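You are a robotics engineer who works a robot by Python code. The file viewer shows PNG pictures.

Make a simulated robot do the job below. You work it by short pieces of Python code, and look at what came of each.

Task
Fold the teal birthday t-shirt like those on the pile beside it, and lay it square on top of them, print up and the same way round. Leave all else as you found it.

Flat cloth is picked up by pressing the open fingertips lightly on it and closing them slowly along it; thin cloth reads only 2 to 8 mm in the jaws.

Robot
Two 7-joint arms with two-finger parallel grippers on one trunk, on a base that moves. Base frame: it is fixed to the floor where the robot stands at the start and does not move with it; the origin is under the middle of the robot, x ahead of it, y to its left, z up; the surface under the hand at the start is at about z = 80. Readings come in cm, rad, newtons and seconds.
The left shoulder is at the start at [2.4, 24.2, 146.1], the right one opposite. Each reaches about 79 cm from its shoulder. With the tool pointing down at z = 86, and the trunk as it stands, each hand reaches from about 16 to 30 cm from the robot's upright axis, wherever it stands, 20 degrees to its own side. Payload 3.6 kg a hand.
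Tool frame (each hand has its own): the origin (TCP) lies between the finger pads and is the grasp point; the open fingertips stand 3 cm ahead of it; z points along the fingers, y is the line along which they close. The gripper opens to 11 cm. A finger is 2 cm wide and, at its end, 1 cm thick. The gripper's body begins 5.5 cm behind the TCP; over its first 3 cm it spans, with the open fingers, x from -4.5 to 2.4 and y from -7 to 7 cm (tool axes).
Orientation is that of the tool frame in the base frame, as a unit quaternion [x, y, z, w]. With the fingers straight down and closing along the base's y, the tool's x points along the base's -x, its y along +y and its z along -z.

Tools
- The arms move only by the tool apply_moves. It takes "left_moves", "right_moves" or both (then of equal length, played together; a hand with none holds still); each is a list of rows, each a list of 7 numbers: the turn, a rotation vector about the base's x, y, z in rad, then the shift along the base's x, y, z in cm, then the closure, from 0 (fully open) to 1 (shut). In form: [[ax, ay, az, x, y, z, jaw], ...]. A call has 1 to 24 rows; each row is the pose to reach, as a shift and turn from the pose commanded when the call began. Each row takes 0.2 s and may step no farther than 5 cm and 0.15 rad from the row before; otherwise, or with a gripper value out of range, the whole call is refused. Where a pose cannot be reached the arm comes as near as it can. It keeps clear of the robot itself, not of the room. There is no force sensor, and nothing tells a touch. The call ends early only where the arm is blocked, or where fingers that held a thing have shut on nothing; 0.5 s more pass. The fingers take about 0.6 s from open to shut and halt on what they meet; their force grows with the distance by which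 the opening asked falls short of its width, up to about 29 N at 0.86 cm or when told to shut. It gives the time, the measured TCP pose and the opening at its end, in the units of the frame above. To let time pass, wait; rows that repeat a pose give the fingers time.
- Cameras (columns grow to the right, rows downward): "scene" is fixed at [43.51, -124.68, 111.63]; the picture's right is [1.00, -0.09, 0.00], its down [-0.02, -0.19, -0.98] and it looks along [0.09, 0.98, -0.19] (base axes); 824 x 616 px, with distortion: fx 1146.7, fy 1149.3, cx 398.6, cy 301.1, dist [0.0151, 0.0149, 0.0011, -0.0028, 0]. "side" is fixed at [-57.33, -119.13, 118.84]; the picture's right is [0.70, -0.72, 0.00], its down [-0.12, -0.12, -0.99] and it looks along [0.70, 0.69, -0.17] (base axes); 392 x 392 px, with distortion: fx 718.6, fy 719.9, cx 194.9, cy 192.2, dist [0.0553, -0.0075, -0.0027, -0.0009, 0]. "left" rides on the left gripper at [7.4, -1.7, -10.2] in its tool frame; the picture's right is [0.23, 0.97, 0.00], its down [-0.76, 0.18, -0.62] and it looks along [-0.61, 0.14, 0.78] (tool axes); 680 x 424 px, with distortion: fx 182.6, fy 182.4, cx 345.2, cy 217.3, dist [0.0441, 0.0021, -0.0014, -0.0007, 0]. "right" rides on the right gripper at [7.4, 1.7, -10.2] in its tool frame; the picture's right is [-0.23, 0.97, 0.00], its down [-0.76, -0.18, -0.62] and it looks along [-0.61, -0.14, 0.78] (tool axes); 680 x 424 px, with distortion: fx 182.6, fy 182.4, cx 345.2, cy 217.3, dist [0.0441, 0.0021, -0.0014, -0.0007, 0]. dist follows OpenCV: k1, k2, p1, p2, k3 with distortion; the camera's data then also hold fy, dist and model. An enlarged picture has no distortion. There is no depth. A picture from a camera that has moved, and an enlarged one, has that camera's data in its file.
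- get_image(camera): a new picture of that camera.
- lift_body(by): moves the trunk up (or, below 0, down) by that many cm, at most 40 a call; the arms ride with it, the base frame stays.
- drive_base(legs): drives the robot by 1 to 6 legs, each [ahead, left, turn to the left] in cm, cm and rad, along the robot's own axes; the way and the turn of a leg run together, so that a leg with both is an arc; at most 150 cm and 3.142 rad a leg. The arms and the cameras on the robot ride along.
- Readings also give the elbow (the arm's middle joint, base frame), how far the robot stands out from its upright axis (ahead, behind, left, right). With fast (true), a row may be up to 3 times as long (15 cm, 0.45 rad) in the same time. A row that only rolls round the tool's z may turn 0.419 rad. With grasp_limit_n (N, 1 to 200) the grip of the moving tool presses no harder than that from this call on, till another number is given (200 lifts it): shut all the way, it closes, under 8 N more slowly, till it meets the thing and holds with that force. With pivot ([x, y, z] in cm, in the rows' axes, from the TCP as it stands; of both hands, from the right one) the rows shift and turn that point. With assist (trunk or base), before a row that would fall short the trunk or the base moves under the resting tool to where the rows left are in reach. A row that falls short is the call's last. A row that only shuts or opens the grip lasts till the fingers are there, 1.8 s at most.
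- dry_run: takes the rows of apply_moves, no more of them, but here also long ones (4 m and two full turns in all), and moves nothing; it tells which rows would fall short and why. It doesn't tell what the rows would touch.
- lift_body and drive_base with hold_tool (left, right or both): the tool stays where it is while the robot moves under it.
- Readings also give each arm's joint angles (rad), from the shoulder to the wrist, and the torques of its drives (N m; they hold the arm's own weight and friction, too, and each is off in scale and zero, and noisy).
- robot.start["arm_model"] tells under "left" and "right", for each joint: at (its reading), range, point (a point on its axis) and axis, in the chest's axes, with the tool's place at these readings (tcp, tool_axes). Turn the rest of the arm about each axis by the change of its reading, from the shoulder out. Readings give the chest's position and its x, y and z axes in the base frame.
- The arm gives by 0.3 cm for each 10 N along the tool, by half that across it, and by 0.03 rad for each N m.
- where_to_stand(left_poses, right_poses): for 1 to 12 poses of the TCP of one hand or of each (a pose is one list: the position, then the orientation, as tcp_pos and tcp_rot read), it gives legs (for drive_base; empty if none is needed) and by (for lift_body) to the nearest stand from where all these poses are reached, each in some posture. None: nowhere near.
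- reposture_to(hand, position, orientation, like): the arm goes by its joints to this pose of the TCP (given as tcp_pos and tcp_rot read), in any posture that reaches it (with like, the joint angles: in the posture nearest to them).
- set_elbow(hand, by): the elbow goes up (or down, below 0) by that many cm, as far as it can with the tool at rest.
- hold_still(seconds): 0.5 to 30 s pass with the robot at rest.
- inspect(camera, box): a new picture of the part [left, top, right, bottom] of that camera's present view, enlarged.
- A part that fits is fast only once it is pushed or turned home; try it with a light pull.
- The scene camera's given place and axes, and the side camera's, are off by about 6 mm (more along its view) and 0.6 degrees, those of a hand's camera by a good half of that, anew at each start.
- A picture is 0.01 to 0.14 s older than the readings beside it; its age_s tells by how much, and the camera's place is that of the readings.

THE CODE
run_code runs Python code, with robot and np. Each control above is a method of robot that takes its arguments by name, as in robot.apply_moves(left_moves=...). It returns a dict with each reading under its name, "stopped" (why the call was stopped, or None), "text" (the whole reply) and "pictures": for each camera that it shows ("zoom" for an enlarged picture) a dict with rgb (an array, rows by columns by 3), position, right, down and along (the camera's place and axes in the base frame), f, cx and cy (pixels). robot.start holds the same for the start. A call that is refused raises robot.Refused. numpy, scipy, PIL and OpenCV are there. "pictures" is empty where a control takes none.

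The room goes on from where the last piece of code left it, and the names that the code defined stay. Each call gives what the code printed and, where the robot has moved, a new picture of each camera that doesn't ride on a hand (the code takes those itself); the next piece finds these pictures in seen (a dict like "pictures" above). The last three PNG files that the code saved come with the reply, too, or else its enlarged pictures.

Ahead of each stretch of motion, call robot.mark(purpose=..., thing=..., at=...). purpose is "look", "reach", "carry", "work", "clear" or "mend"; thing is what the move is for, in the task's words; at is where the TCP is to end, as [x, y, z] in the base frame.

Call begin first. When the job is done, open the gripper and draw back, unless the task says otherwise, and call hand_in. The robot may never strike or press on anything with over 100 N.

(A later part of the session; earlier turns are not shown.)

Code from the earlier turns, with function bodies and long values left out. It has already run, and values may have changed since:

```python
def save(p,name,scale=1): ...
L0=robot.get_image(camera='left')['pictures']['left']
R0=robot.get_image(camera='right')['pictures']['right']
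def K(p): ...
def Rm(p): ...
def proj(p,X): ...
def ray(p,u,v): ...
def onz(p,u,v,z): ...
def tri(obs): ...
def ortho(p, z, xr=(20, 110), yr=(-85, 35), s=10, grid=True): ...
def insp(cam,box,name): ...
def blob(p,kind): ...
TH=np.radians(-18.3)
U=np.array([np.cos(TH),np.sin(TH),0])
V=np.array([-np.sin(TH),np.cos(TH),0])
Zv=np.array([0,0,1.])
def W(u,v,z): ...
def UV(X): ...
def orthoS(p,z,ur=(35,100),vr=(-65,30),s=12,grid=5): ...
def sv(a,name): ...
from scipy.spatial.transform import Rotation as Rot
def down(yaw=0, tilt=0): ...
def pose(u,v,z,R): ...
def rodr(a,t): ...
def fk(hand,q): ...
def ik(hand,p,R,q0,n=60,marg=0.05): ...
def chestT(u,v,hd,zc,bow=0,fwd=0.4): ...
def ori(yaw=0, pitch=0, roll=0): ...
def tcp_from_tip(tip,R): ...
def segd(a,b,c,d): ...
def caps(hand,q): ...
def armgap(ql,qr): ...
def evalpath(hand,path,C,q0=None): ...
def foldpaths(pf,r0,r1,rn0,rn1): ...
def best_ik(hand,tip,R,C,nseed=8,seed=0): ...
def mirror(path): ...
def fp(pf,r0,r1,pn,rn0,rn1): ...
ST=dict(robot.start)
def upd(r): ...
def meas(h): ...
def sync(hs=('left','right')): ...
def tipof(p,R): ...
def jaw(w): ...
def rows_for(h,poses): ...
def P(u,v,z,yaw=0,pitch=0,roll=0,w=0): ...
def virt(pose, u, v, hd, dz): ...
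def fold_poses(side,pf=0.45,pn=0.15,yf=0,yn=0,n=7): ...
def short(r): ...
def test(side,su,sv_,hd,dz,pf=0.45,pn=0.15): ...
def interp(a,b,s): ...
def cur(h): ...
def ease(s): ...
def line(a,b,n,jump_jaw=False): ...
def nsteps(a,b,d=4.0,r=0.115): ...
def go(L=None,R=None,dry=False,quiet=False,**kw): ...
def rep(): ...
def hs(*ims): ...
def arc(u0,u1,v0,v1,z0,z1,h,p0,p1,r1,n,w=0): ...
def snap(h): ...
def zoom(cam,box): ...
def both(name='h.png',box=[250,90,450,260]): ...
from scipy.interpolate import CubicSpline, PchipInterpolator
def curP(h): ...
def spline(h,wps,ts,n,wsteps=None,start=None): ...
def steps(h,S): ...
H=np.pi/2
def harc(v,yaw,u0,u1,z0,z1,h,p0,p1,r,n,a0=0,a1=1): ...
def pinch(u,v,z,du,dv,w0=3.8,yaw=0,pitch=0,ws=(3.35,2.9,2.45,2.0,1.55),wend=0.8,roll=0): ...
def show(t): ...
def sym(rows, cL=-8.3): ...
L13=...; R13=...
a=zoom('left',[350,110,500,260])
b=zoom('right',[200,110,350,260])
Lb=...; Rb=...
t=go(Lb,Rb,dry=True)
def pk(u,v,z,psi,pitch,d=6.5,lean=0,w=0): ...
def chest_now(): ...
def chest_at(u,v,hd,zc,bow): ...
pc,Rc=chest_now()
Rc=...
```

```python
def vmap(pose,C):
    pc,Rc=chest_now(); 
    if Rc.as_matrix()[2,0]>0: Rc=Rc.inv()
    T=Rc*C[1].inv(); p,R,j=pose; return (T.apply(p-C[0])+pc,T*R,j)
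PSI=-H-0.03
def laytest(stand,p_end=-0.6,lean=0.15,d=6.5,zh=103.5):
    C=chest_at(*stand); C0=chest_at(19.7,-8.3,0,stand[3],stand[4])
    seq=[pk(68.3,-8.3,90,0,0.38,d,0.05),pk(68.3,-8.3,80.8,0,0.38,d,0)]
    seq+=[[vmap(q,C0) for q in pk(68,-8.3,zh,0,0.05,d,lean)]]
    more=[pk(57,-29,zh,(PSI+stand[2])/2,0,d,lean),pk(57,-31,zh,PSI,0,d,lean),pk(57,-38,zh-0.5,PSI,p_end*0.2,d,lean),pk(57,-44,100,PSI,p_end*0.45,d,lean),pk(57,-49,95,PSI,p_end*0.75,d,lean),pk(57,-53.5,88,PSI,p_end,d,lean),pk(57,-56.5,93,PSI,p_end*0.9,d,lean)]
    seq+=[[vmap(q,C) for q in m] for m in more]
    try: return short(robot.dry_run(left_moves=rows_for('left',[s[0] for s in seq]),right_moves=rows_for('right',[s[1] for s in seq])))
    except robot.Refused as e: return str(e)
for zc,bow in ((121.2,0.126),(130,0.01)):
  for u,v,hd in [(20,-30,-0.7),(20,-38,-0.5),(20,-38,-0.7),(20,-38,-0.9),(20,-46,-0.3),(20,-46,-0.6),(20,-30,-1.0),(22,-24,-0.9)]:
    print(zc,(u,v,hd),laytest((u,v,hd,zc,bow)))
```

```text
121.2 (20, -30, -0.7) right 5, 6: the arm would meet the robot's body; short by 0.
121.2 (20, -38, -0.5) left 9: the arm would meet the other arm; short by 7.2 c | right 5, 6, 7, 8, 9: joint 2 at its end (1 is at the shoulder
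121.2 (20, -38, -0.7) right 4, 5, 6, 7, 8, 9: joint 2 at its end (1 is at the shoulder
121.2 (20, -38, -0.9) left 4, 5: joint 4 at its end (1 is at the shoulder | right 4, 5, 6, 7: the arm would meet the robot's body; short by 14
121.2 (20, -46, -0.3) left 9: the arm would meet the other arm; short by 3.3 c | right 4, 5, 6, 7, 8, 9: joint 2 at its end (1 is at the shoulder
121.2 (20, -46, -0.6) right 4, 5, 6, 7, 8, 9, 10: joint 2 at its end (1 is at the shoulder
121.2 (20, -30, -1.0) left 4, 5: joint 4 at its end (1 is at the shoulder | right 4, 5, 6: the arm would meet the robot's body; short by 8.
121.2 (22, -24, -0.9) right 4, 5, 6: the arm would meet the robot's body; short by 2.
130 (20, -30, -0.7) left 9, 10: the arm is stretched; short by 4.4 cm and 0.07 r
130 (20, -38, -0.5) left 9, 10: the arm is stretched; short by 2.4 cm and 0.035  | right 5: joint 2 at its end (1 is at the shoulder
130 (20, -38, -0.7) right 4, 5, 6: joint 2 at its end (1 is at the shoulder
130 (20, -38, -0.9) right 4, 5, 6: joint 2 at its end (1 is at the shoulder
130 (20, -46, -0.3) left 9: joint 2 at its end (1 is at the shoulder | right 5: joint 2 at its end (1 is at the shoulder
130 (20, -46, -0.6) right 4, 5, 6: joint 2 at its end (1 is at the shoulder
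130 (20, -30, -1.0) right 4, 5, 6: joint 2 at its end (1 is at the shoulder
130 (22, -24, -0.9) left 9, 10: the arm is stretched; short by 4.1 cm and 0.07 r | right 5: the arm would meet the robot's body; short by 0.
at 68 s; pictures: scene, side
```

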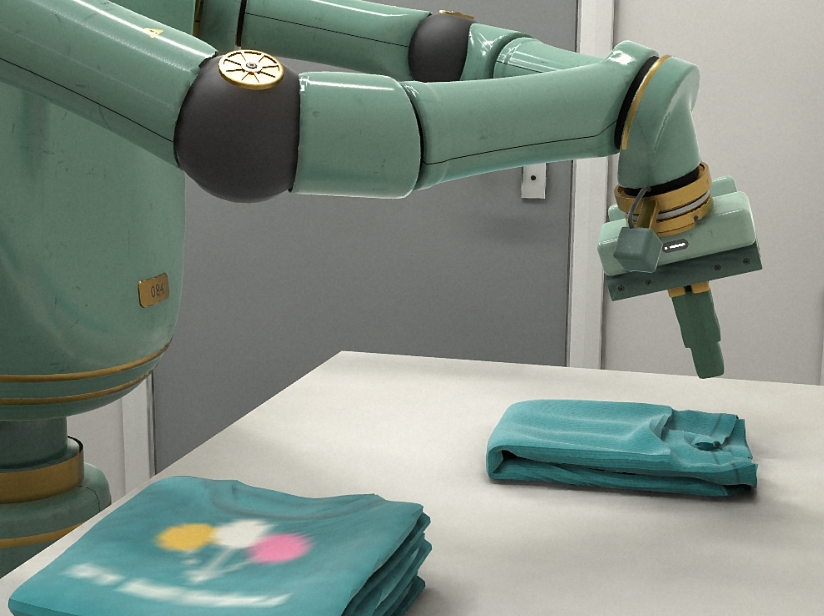

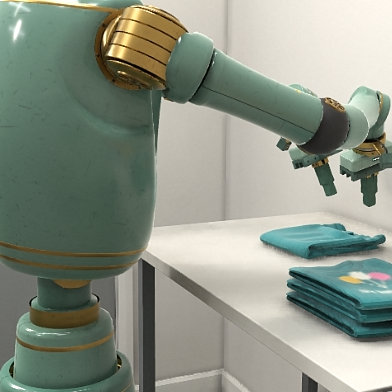

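```python
def laytest(stand,p_end=-0.6,lean=0.15,d=6.5,zh=103.5):
    C=chest_at(*stand)
    seq=[pk(68.3,-8.3,90,0,0.38,d,0.05),pk(68.3,-8.3,80.8,0,0.38,d,0),pk(66,-8.3,zh,0,0.05,d,lean),pk(60,-8.3,zh,-0.8,0.0,d,lean)]
    more=[pk(57,-30,zh,PSI,0,d,lean),pk(57,-38,zh-0.5,PSI,p_end*0.25,d,lean),pk(57,-44,100,PSI,p_end*0.5,d,lean),pk(57,-49,95,PSI,p_end*0.78,d,lean),pk(57,-53.5,88,PSI,p_end,d,lean),pk(57,-55.5,93,PSI,p_end*0.9,d,lean)]
    seq+=[[vmap(q,C) for q in m] for m in more]
    try: return short(robot.dry_run(left_moves=rows_for('left',[s[0] for s in seq]),right_moves=rows_for('right',[s[1] for s in seq])))
    except robot.Refused as e: return str(e)
for u in (17,19.5):
  for v in (-24,-27,-30):
    for hd in (-0.55,-0.7,-0.85):
        print((u,v,hd),laytest((u,v,hd,121.2,0.126)))
```

```text
(17, -24, -0.55) left 8, 9, 10: joint 2 at its end (1 is at the shoulder
(17, -24, -0.7) left 9, 10: the arm is stretched; short by 5.1 cm and 0.087 
(17, -24, -0.85) left 9, 10: the arm is stretched; short by 0.9 cm and 0.017  | right 5: joint 2 at its end (1 is at the shoulder
(17, -27, -0.55) left 9, 10: the arm is stretched; short by 6.4 cm and 0.105 
(17, -27, -0.7) left 9, 10: the arm is stretched; short by 2.0 cm and 0.035 
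(17, -27, -0.85) right 5: joint 2 at its end (1 is at the shoulder
(17, -30, -0.55) left 9, 10: the arm is stretched; short by 3.4 cm and 0.052 
(17, -30, -0.7) right 5: joint 2 at its end (1 is at the shoulder
(17, -30, -0.85) right 5, 6: the arm would meet the robot's body; short by 16
(19.5, -24, -0.55) left 9, 10: joint 2 at its end (1 is at the shoulder
(19.5, -24, -0.7) left 9, 10: the arm is stretched; short by 3.8 cm and 0.052  | right 5: the arm would meet the robot's body; short by 2.
(19.5, -24, -0.85) right 5: the arm would meet the robot's body; short by 9.
(19.5, -27, -0.55) left 9, 10: joint 2 at its end (1 is at the shoulder | right 5: the arm would meet the robot's body; short by 4.
(19.5, -27, -0.7) left 9, 10: the arm is stretched; short by 0.8 cm and 0.017  | right 5: the arm would meet the robot's body; short by 9.
(19.5, -27, -0.85) right 5, 6: the arm would meet the robot's body; short by 15
(19.5, -30, -0.55) left 9, 10: joint 2 at its end (1 is at the shoulder | right 5, 6: the arm would meet the robot's body; short by 8.
(19.5, -30, -0.7) right 5, 6: the arm would meet the robot's body; short by 14
(19.5, -30, -0.85) right 5, 6: the arm would meet the robot's body; short by 19
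at 68 s; pictures: scene, side
```

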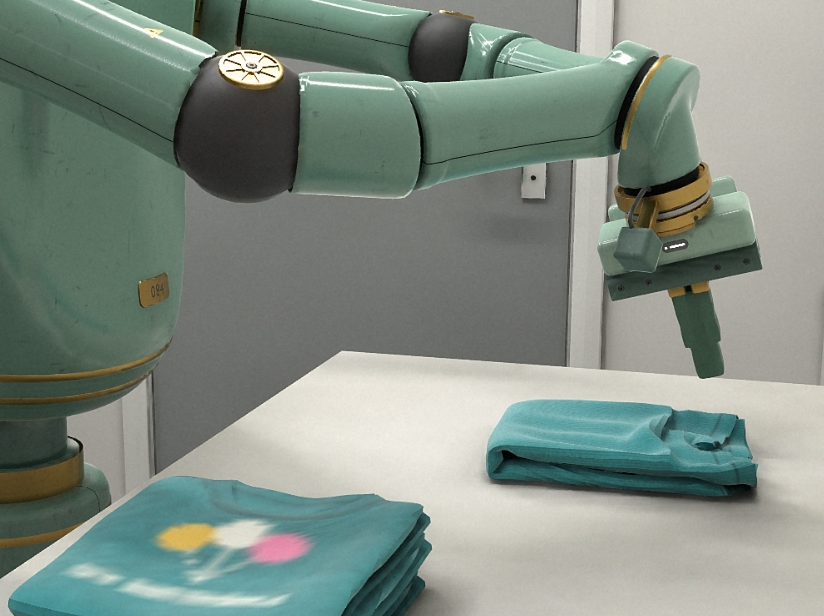

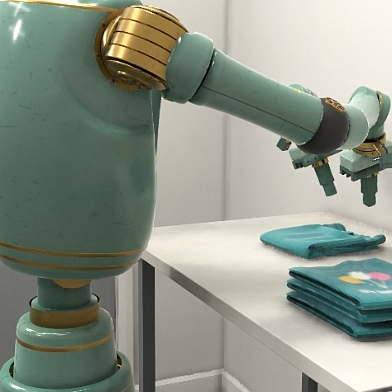

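```python
def laytest(stand,p0=-0.35,p_end=-0.6,lean=0.15,d=6.5,zh=102.5,vh=-33):
    u,v,hd=stand
    seq=[pk(68.3,-8.3,90,0,0.38,d,0.05),pk(68.3,-8.3,80.8,0,0.38,d,0),pk(68,-8.3,96,-0.1,0.1,d,lean)]
    for s in (0,0.33,0.66,1):
        C=chest_at(19.7+s*(u-19.7),-8.3+s*(v+8.3),hd,121.2,0.126)
        seq.append([vmap(q,C) for q in pk(57,vh,zh,PSI,p0,d,lean)])
    more=[pk(57,-41,101,PSI,p0-0.03,d,lean),pk(57,-46,97.8,PSI,p0*0.6+p_end*0.4,d,lean),pk(57,-49.5,92.8,PSI,p0*0.25+p_end*0.75,d,lean),pk(57,-50.8,89,PSI,p_end,d,lean),pk(57,-53.8,88,PSI,p_end,d,lean),pk(57,-56,93,PSI,p_end*0.85,d,lean)]
    seq+=[[vmap(q,C) for q in m] for m in more]
    try: return short(robot.dry_run(left_moves=rows_for('left',[s[0] for s in seq]),right_moves=rows_for('right',[s[1] for s in seq])))
    except robot.Refused as e: return str(e)
for stand in [(17,-30,-0.7),(17,-31,-0.7),(17,-29,-0.8),(18,-30,-0.75),(16,-31,-0.75),(16,-33,-0.65),(17,-27,-0.85)]:
    for p0 in (-0.3,-0.45):
        print(stand,p0,laytest(stand,p0))
```

```text
(17, -30, -0.7) -0.3 OK
(17, -30, -0.7) -0.45 left 5: joint 5 at its end (1 is at the shoulder
(17, -31, -0.7) -0.3 OK
(17, -31, -0.7) -0.45 OK
(17, -29, -0.8) -0.3 OK
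(17, -29, -0.8) -0.45 OK
(18, -30, -0.75) -0.3 OK
(18, -30, -0.75) -0.45 OK
(16, -31, -0.75) -0.3 OK
(16, -31, -0.75) -0.45 OK
(16, -33, -0.65) -0.3 OK
(16, -33, -0.65) -0.45 left 5: joint 5 at its end (1 is at the shoulder
(17, -27, -0.85) -0.3 OK
(17, -27, -0.85) -0.45 OK
at 68 s; pictures: scene, side
```

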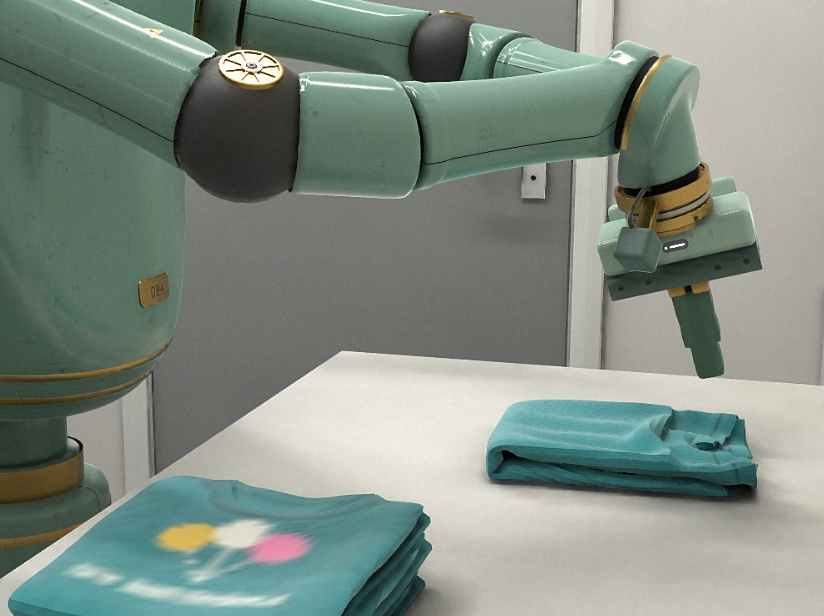

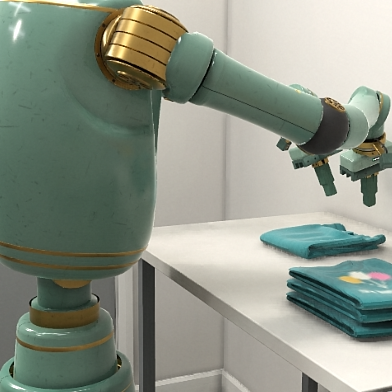

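```python
Lp=spline('left',[(77,-1.6,89.5,-H,0.32,-0.14,3.6),(69.2,-1.5,86.5,-H,0.38,-0.03,3.6),(68.3,-1.5,83.0,-H,0.38,0,3.6)],[1,2.1,2.8],10)
Rp=spline('right',[(77,-14.8,89.5,H,0.32,0.14,3.6),(69.4,-14.9,86.5,H,0.38,0.03,3.6),(68.5,-14.9,83.0,H,0.38,0,3.6)],[1,2.1,2.8],10)
t=go(Lp,Rp,dry=True); print(t,steps('left',Lp))
if 'every' in t:
    robot.mark(purpose='reach',thing="the folded t-shirt's fold",at=[float(x) for x in P(68.3,-1.5,80.8,-H,0.38)[0]])
    go(Lp,Rp)
    a,b=both(); L15=snap('left');R15=snap('right')
    ZS=insp('scene',[430,360,630,510],'z1.png')
    sv(hs(orthoS(L15,81.7,ur=(62,80),vr=(-14,4),s=30,grid=1),orthoS(R15,81.7,ur=(62,80),vr=(-20,-2),s=30,grid=1)),'a.png')
```

```text
every row is in reach (np.float64(3.07), 0.045)
left tip [68.32 -1.52 82.94] err [ 0.01 -0.01 -0.07] rot 0.007 w 3.61 elbow [ 55.57  25.23 113.68] tq [13.75, 0.31, 7.22, 1.05, -0.31, -0.04, -0.15]
right tip [ 68.53 -14.93  82.88] err [ 0.05 -0.01 -0.12] rot 0.007 w 3.6 elbow [ 50.31 -41.92 103.71] tq [13.5, -0.45, 5.89, 3.65, -0.25, -0.07, -0.01]
at 70 s; pictures: scene, side, h.png, z1.png, a.png
```

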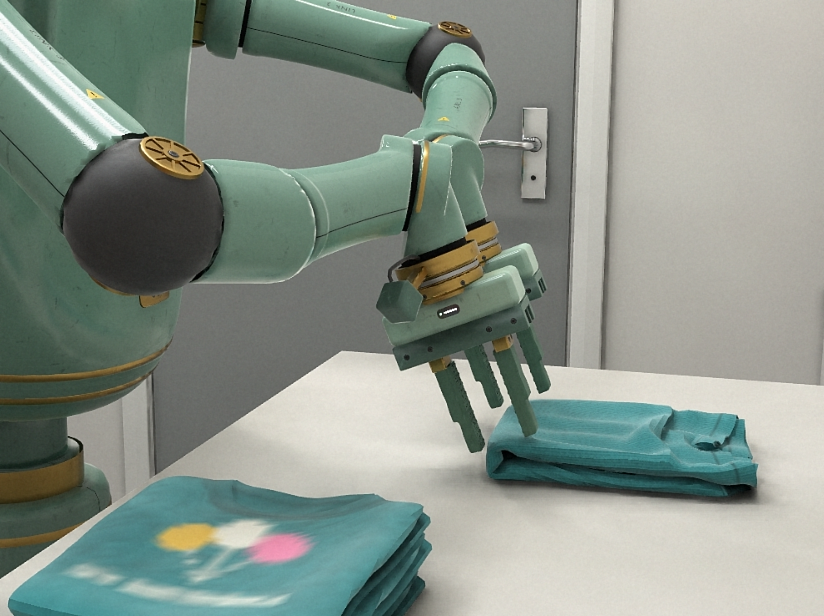

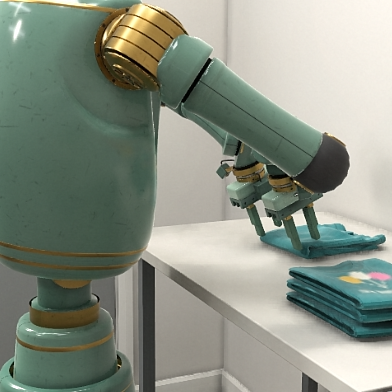

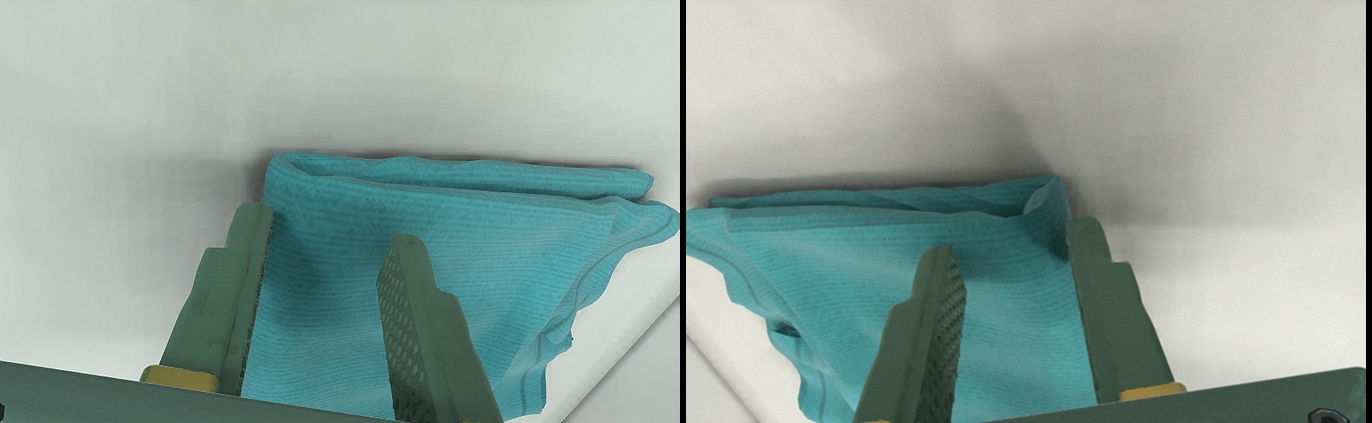

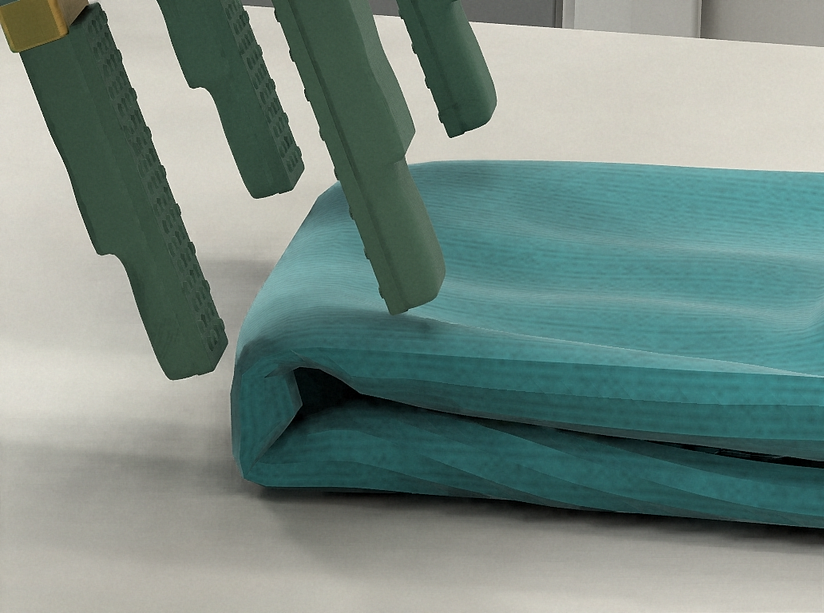

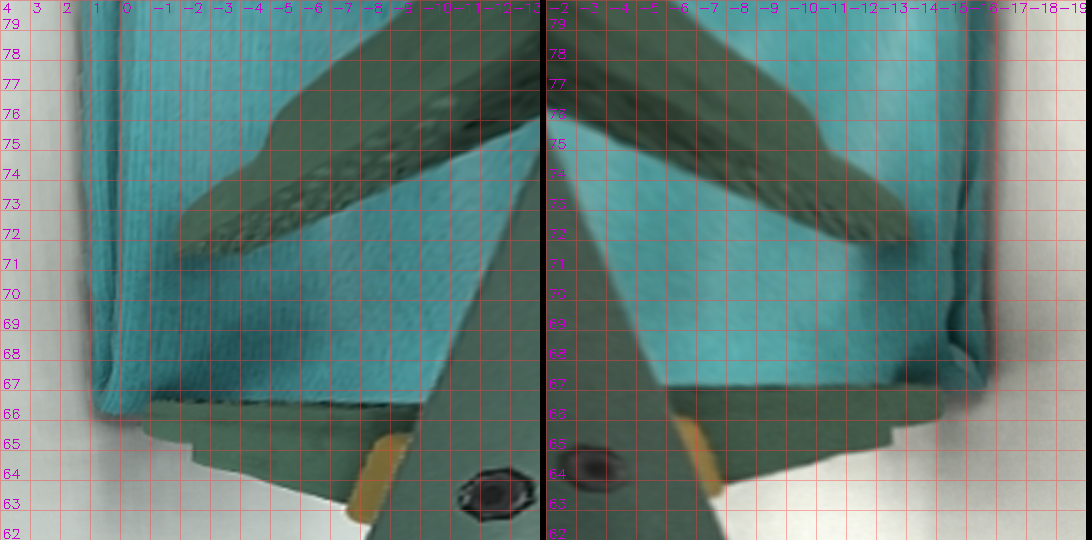

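```python
Lp=[P(67.7,-1.45,82.7,-H,.38,0,3.6),P(67.55,-1.4,81.9,-H,.38,0,3.6),P(67.6,-1.4,81.2,-H,.38,0,3.6),P(67.7,-1.4,80.85,-H,.38,0,3.6)]
Rp=[P(68.1,-14.9,82.7,H,.38,0,3.6),P(67.95,-14.9,81.9,H,.38,0,3.6),P(68.0,-14.9,81.2,H,.38,0,3.6),P(68.1,-14.9,80.8,H,.38,0,3.6)]
go(Lp,Rp)
a,b=both(); ZS=insp('scene',[430,360,630,510],'z1.png')
```

```text
left tip [67.7  -1.4  80.91] err [-0.01  0.01  0.05] rot 0.006 w 3.59 elbow [ 55.36  24.96 112.72] tq [13.28, -0.99, 5.62, 0.95, -0.21, 0.17, -0.11]
right tip [ 68.08 -14.88  80.86] err [-0.01  0.03  0.06] rot 0.005 w 3.58 elbow [ 49.63 -41.83 102.82] tq [11.26, 0.74, 5.11, 2.72, -0.23, -0.07, -0.06]
at 71 s; pictures: scene, side, h.png, z1.png
```

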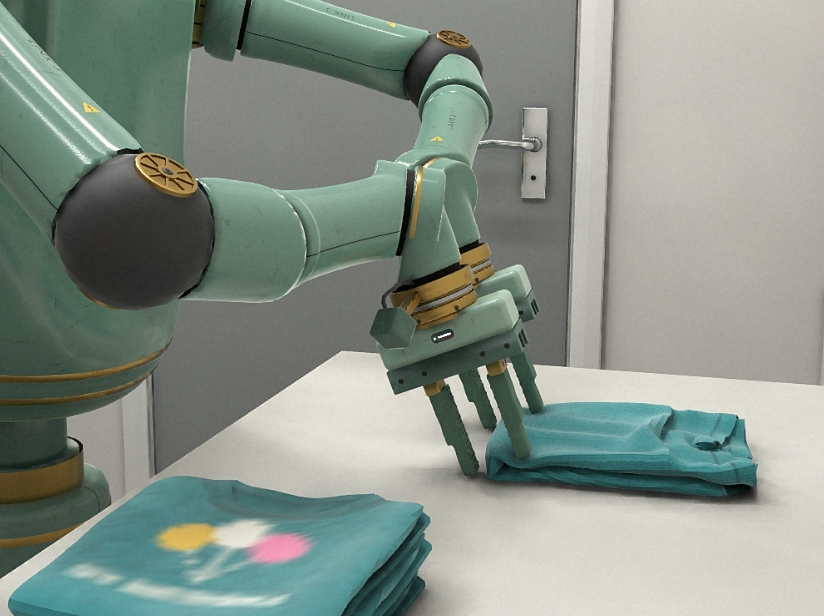

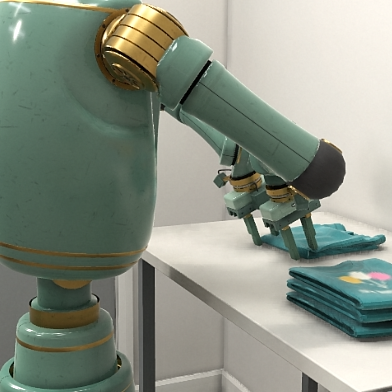

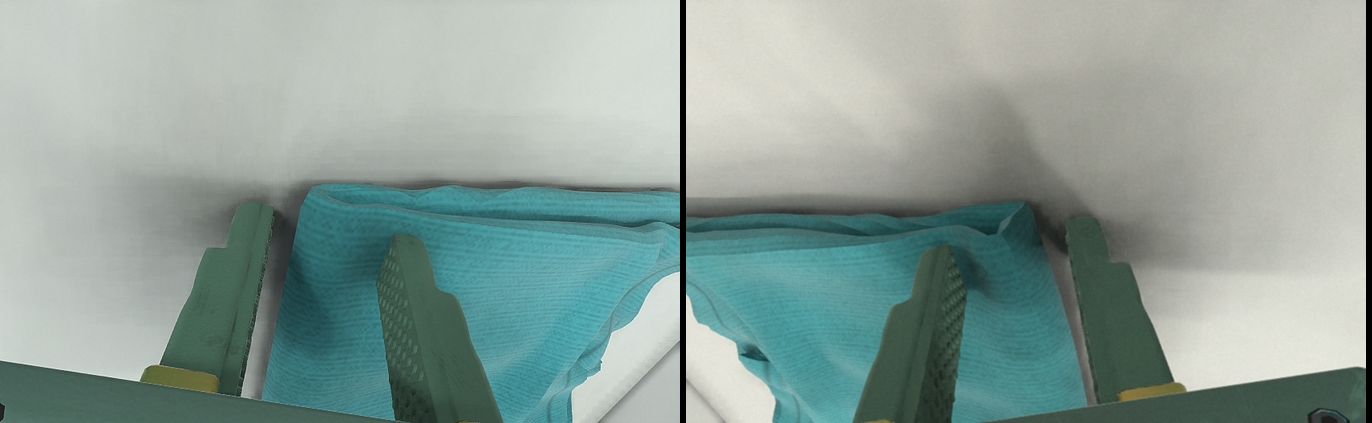

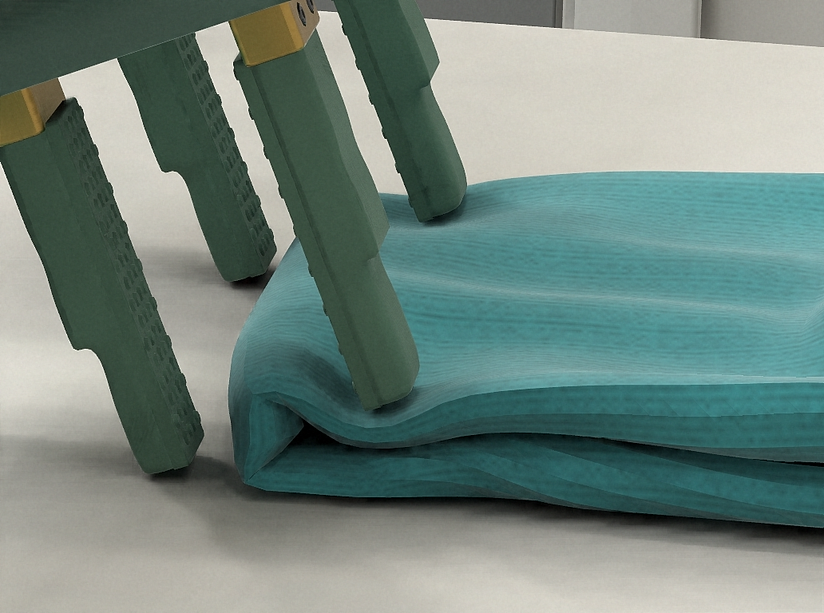

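```python
cl=[(3.6,0.19,-0.07),(3.2,0.37,-0.14),(2.8,0.56,-0.22),(2.4,0.75,-0.22),(2.0,0.93,-0.16),(1.6,1.1,-0.08),(0,1.2,-0.02)]
Lp=[P(67.7+du,-1.4,80.88+dz,-H,.38,0,w) for w,du,dz in cl]; Rp=[P(68.1+du,-14.9,80.83+dz,H,.38,0,w) for w,du,dz in cl]
robot.mark(purpose='reach',thing="pinch the folded t-shirt's fold",at=[float(x) for x in Lp[-1][0]])
go(Lp,Rp)
a,b=both(); ZS=insp('scene',[430,360,630,510],'z1.png')
```

```text
left tip [68.89 -1.44 80.89] err [-0.01 -0.02  0.02] rot 0.007 w 0.82 elbow [ 55.43  24.75 112.79] tq [14.21, 0.1, 6.18, 0.82, -0.34, -0.29, -0.05]
right tip [ 69.3  -14.83  80.88] err [0.   0.06 0.07] rot 0.005 w 0.77 elbow [ 49.96 -41.51 103.01] tq [12.47, -0.61, 4.84, 3.08, -0.02, -0.06, -0.04]
at 73 s; pictures: scene, side, h.png, z1.png
```

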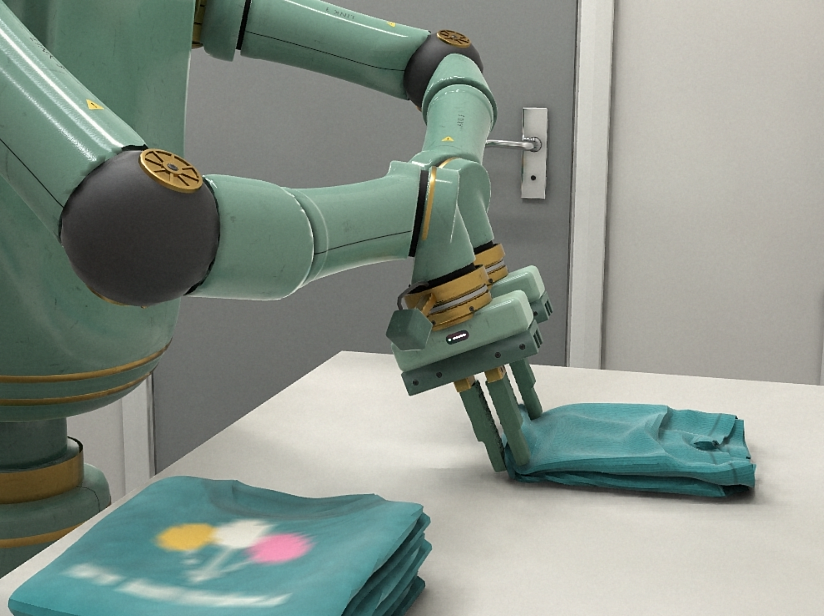

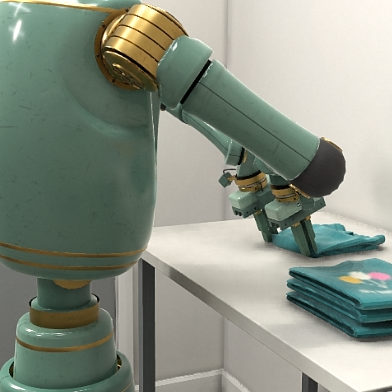

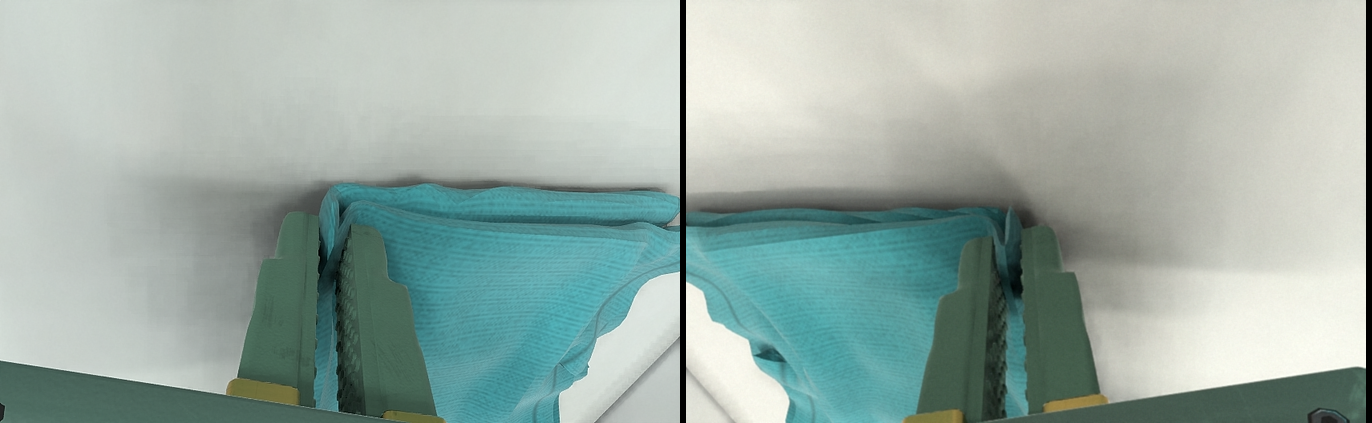

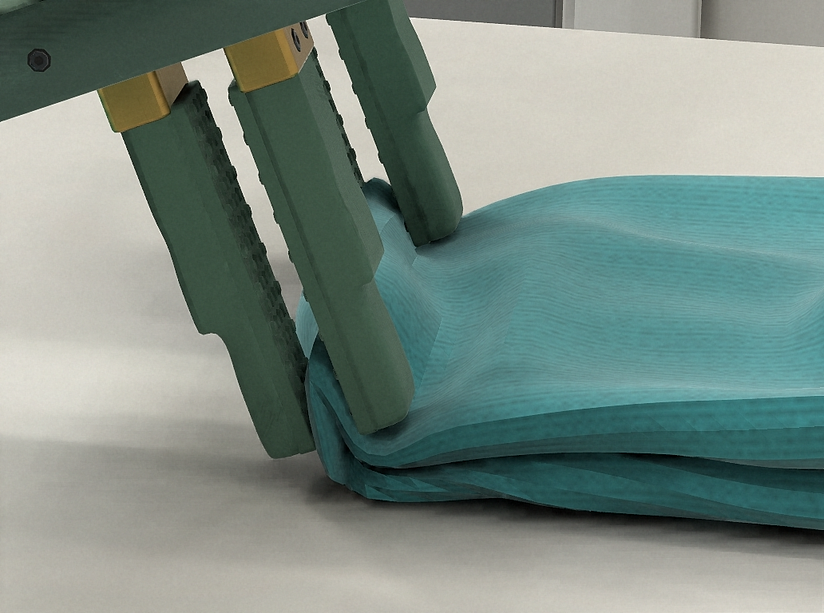

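```python
def pk(u,v,z,psi,pitch,lean=0,w=0,d=6.75,sk=0.2):
    out=[]; Rz=Rot.from_rotvec(psi*Zv)
    for s in (1,-1):
        R=Rz*ori(-s*H,pitch,-s*lean); tip=W(u,v,z)+s*d*Rz.apply(V)-s*sk*Rz.apply(U)
        out.append((tcp_from_tip(tip,R),R,jaw(w)))
    return out
def pkpath(start,wps,ts,n):
    A=np.array([start]+[list(w) for w in wps],float); t=np.r_[0,ts]; f=PchipInterpolator(t,A,axis=0)
    S=[pk(*f(t[-1]*ease(i/n))) for i in range(1,n+1)]
    return [s[0] for s in S],[s[1] for s in S]
PK=[69.1,-8.15,80.85,0,0.38,0]
wps=[(69.8,-8.15,88,0,0.36,0.03),(69.5,-8.15,97,0,0.22,0.08),(67.5,-8.15,104,0,0.03,0.12)]
Lp,Rp=pkpath(PK,wps,[1,2,3],13)
t=go(Lp,Rp,dry=True); print(t,steps('left',Lp))
if 'every' in t:
    robot.mark(purpose='carry',thing="the folded t-shirt, to the pile",at=[float(x) for x in pk(57,-53.5,88,PSI,-0.6,0.15)[1][0]])
    go(Lp,Rp); PK=list(wps[-1])
    L16=snap('left');R16=snap('right'); sv(hs(L16['rgb'],R16['rgb']),'h.png')
    ZS=insp('scene',[340,160,740,500],'z1.png'); ZD=insp('side',[200,90,380,270],'z2.png')
```

```text
every row is in reach (np.float64(2.77), 0.052)
left tip [ 67.33  -1.49 103.95] err [ 0.03 -0.06 -0.06] rot 0.01 w 0.76 elbow [ 55.05  27.9  126.39] tq [16.33, -0.33, 7.64, -0.86, 0.06, -0.11, -0.02]
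right tip [ 67.74 -14.93 103.94] err [ 0.03 -0.03 -0.06] rot 0.003 w 0.74 elbow [ 55.26 -42.92 118.1 ] tq [15.06, -0.09, 6.82, 0.43, 0.0, 0.02, -0.06]
at 77 s; pictures: scene, side, h.png, z1.png, z2.png
```

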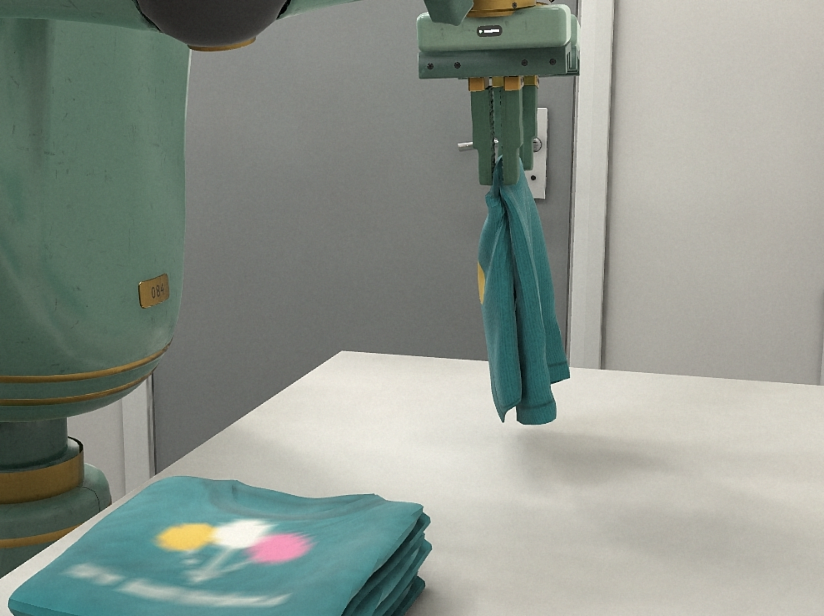

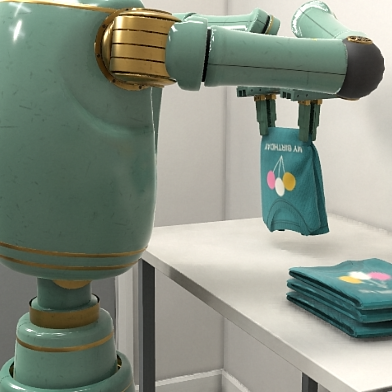

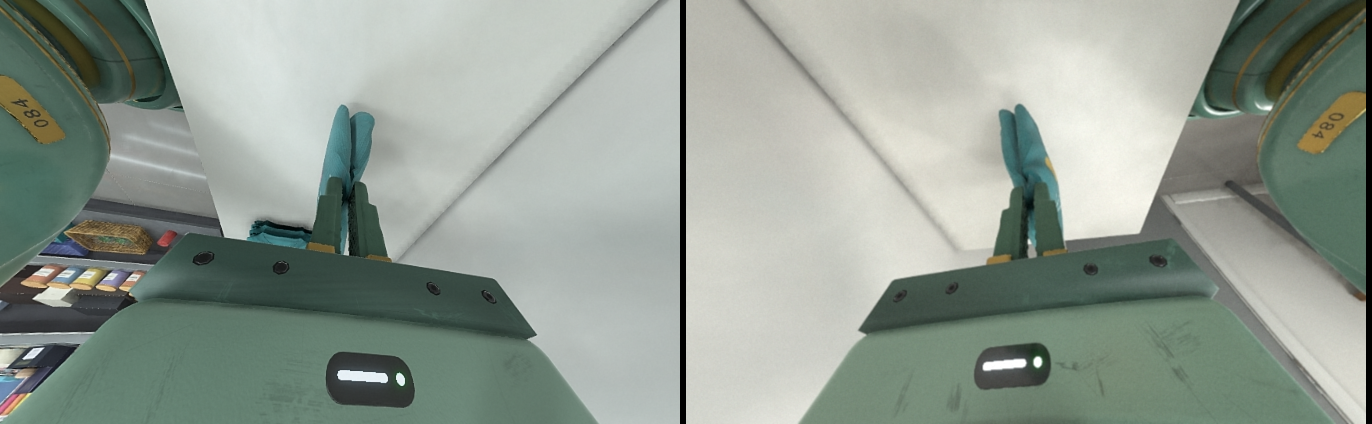

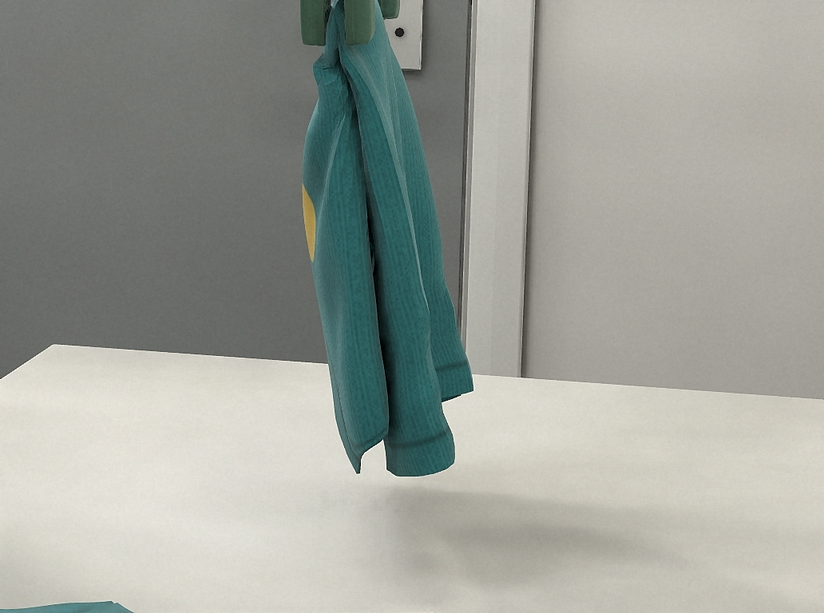

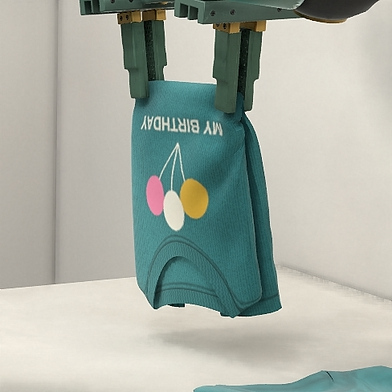

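```python
print('collar pt',show(tri([(ZS,360,472),(ZD,232,317)])),'hem R',show(tri([(ZS,452,468),(ZD,280,310)])))
def yaw_about_base(u,v,ang):
    d=Rot.from_rotvec([0,0,ang]).apply([u-19.7,v+8.32,0]); return 19.7+d[0],-8.32+d[1]
FIN=(17.3,-29.5,-0.78)
for turn in (-0.45,-0.6,-0.78):
    u0,v0=yaw_about_base(57,-30,-turn); psi0=PSI-turn
    Lp,Rp=pkpath(PK,[(u0,v0,103,psi0,-0.3,0.15)],[1],6)
    for s in (0.25,0.5,0.75,1):
        C=chest_at(19.7+s*(FIN[0]-19.7),-8.3+s*(FIN[1]+8.3),turn+s*(FIN[2]-turn),121.2,0.126)
        l,r=[vmap(q,C) for q in pk(57,-30,103,PSI,-0.3,0.15)]; Lp.append(l);Rp.append(r)
    for a in [(57,-41,101,PSI,-0.35),(57,-46,97.8,PSI,-0.43),(57,-49.5,92.8,PSI,-0.53),(57,-50.8,89,PSI,-0.6),(57,-53.8,88,PSI,-0.6),(57,-56,93,PSI,-0.5)]:
        l,r=[vmap(q,C) for q in pk(*a,0.15)]; Lp.append(l);Rp.append(r)
    print(turn,round(u0,1),round(v0,1),go(Lp,Rp,dry=True)[:400])
```

```text
collar pt (array([ 68.77, -14.84,  84.7 ]), array([0.34, 0.34])) hem R (array([ 73.02, -16.45,  85.44]), array([0.14, 0.14]))
-0.45 62.7 -11.6 every row is in reach
-0.6 62.7 -5.2 every row is in reach
-0.78 61.5 2.5 every row is in reach
at 78 s; pictures: scene, side
```

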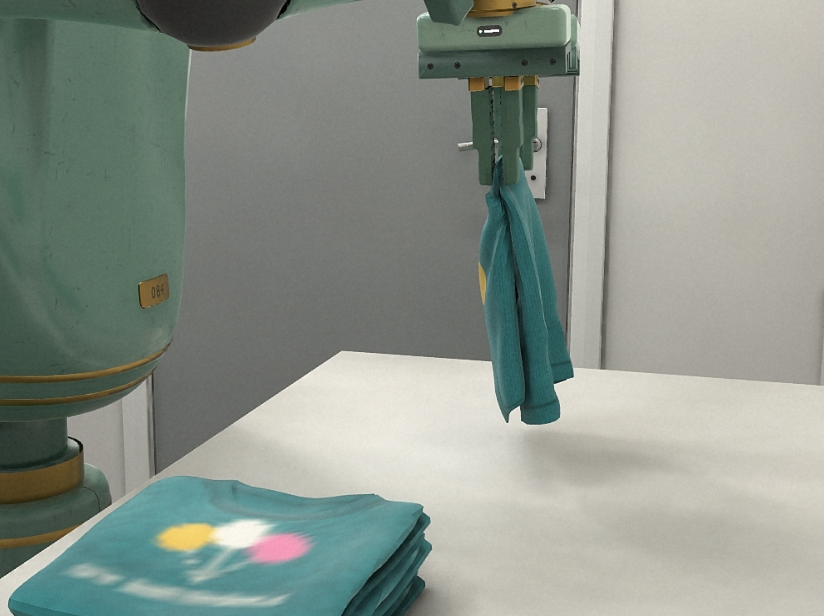

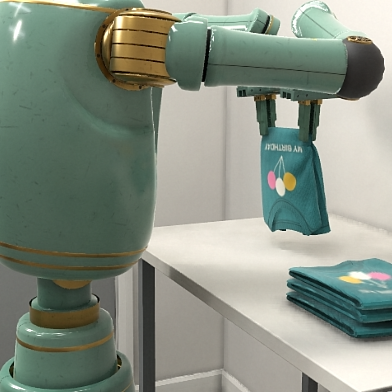

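```python
turn=-0.5
u0,v0=yaw_about_base(57,-28.5,-turn); psi0=PSI-turn
tgt=(u0,v0,102.2,psi0,-0.3,0.15)
Lp,Rp=pkpath(PK,[tgt],[1],13)
t=go(Lp,Rp,dry=True); print(t,steps('left',Lp),tgt)
if 'every' in t:
    go(Lp,Rp)
    r=upd(robot.drive_base(legs=[[0,0,turn]])); print(r['stopped'],ST['robot x, y, heading']); sync(); rep()
    L17=snap('left');R17=snap('right'); sv(hs(L17['rgb'],R17['rgb']),'h.png')
    ZD=insp('side',[212,110,392,340],'z2.png')
```

```text
every row is in reach (np.float64(0.61), 0.114) (np.float64(62.108636927543714), np.float64(-8.147043509010949), 102.2, -1.1007963267948966, -0.3, 0.15)
left tip [ 68.03  -4.97 102.14] err [ 0.02 -0.05 -0.06] rot 0.008 w 0.73 elbow [ 57.61  14.72 123.49] tq [18.03, 0.79, 6.32, -1.11, 0.01, -0.16, -0.01]
right tip [ 56.14 -11.36 102.12] err [-0.02  0.01 -0.08] rot 0.007 w 0.7 elbow [ 53.4  -47.13 118.3 ] tq [13.19, 0.23, 6.1, 0.51, 0.22, 0.29, 0.07]
None [16.16, -13.6, -0.839]
left tip [ 63.27 -29.07 102.15] err [0. 0. 0.] rot 0.0 w 0.72 elbow [ 63.86  -6.8  123.5 ] tq [17.52, 1.02, 6.77, -0.5, -0.07, -0.05, -0.09]
right tip [ 49.75 -28.8  102.13] err [0. 0. 0.] rot 0.0 w 0.68 elbow [ 29.81 -58.61 118.29] tq [13.07, 0.27, 6.09, 0.44, 0.23, 0.21, 0.11]
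at 84 s; pictures: scene, side, h.png, z2.png
```

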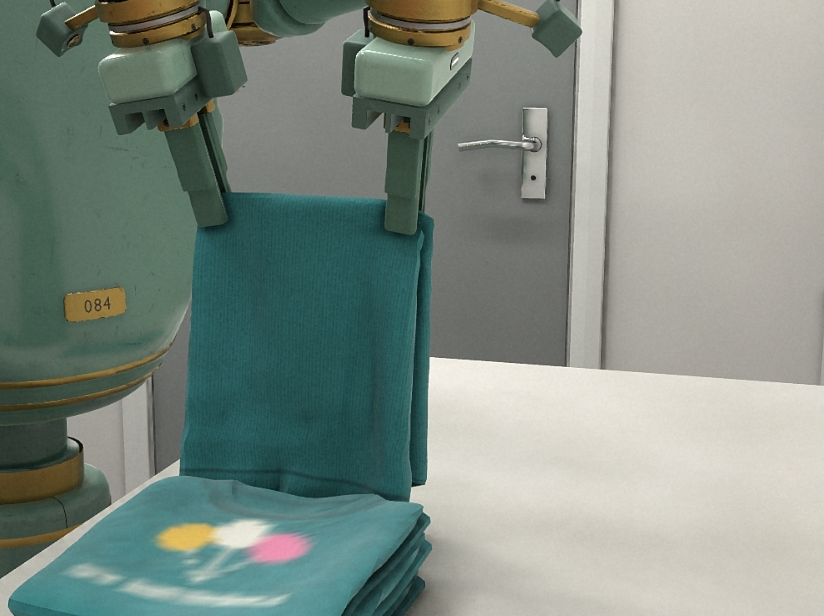

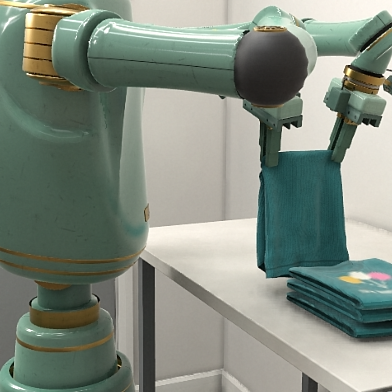

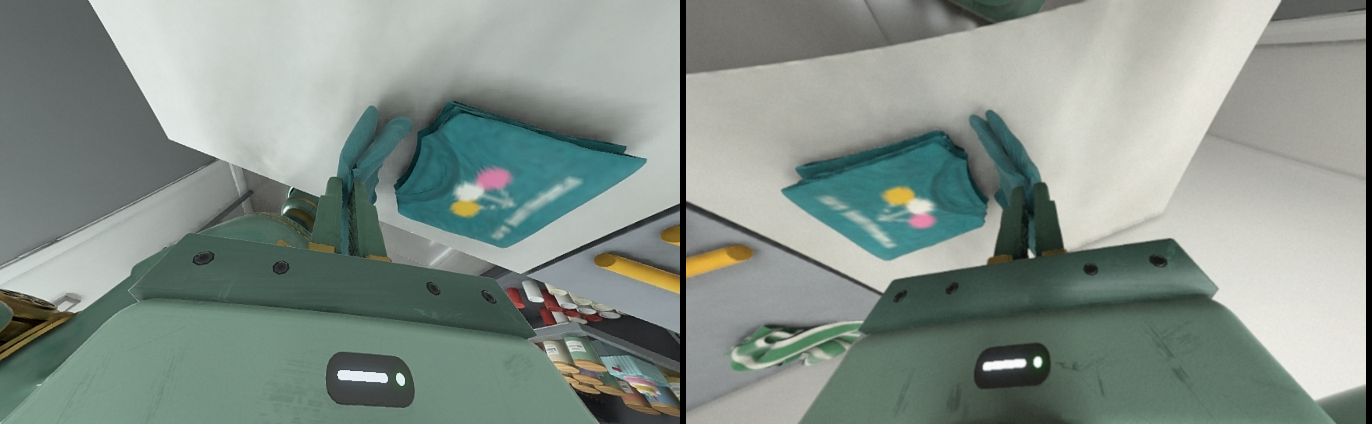

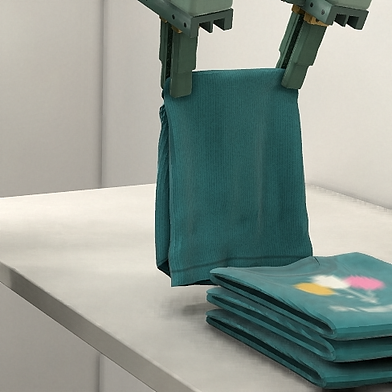

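```python
def leg_to(u,v,hd):
    x,y,h=ST['robot x, y, heading']; d=W(u,v,0)[:2]-[x,y]; d=Rot.from_rotvec([0,0,-h]).apply([*d,0])[:2]; th=TH+hd-h
    if abs(th)<1e-3: return [float(d[0]),float(d[1]),0.]
    Vm=np.array([[np.sin(th)/th,-(1-np.cos(th))/th],[(1-np.cos(th))/th,np.sin(th)/th]]); al=np.linalg.solve(Vm,d)
    return [float(al[0]),float(al[1]),float(th)]
b0=UV([*ST['robot x, y, heading'][:2],0]); h0=ST['robot x, y, heading'][2]-TH; print(b0,h0,leg_to(*FIN))
Lp=[];Rp=[]
for s in (0.25,0.5,0.75,1,1.08):
    C=chest_at(b0[0]+s*(FIN[0]-b0[0]),b0[1]+s*(FIN[1]-b0[1]),h0+s*(FIN[2]-h0),121.2,0.126)
    Lp.append(vmap(cur('left'),C));Rp.append(vmap(cur('right'),C))
t=go(Lp,Rp,dry=True); print(t)
sv(hs(orthoS(L17,85.8,ur=(44,70),vr=(-60,-26),s=20,grid=2),orthoS(R17,85.8,ur=(44,70),vr=(-60,-26),s=20,grid=2)),'a.png')
if 'every' in t:
    r=upd(robot.drive_base(legs=[leg_to(*FIN)],hold_tool='both')); print(r['text']); rep()
    print(UV([*ST['robot x, y, heading'][:2],0]),ST['robot x, y, heading'][2]-TH)
    L18=snap('left');R18=snap('right'); sv(hs(L18['rgb'],R18['rgb']),'h.png')
    sv(hs(orthoS(L18,85.8,ur=(44,70),vr=(-60,-26),s=20,grid=2),orthoS(R18,85.8,ur=(44,70),vr=(-60,-26),s=20,grid=2)),'b.png')
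```

```text
[19.61 -7.84  0.  ] -0.5196047468850377 [11.296357226622408, -18.699529247086577, -0.26039525311496226]
right hand would fall short: row 5 (row 5: joint 2 at its end (1 is at the shoulder); short by 0.5 cm and 0.0 rad; the last pose is in reach with the trunk moved by 10.0 cm; with assist the robot looks for a place from which the rows are in reach)
at 87 s; pictures: scene, side, a.png
```

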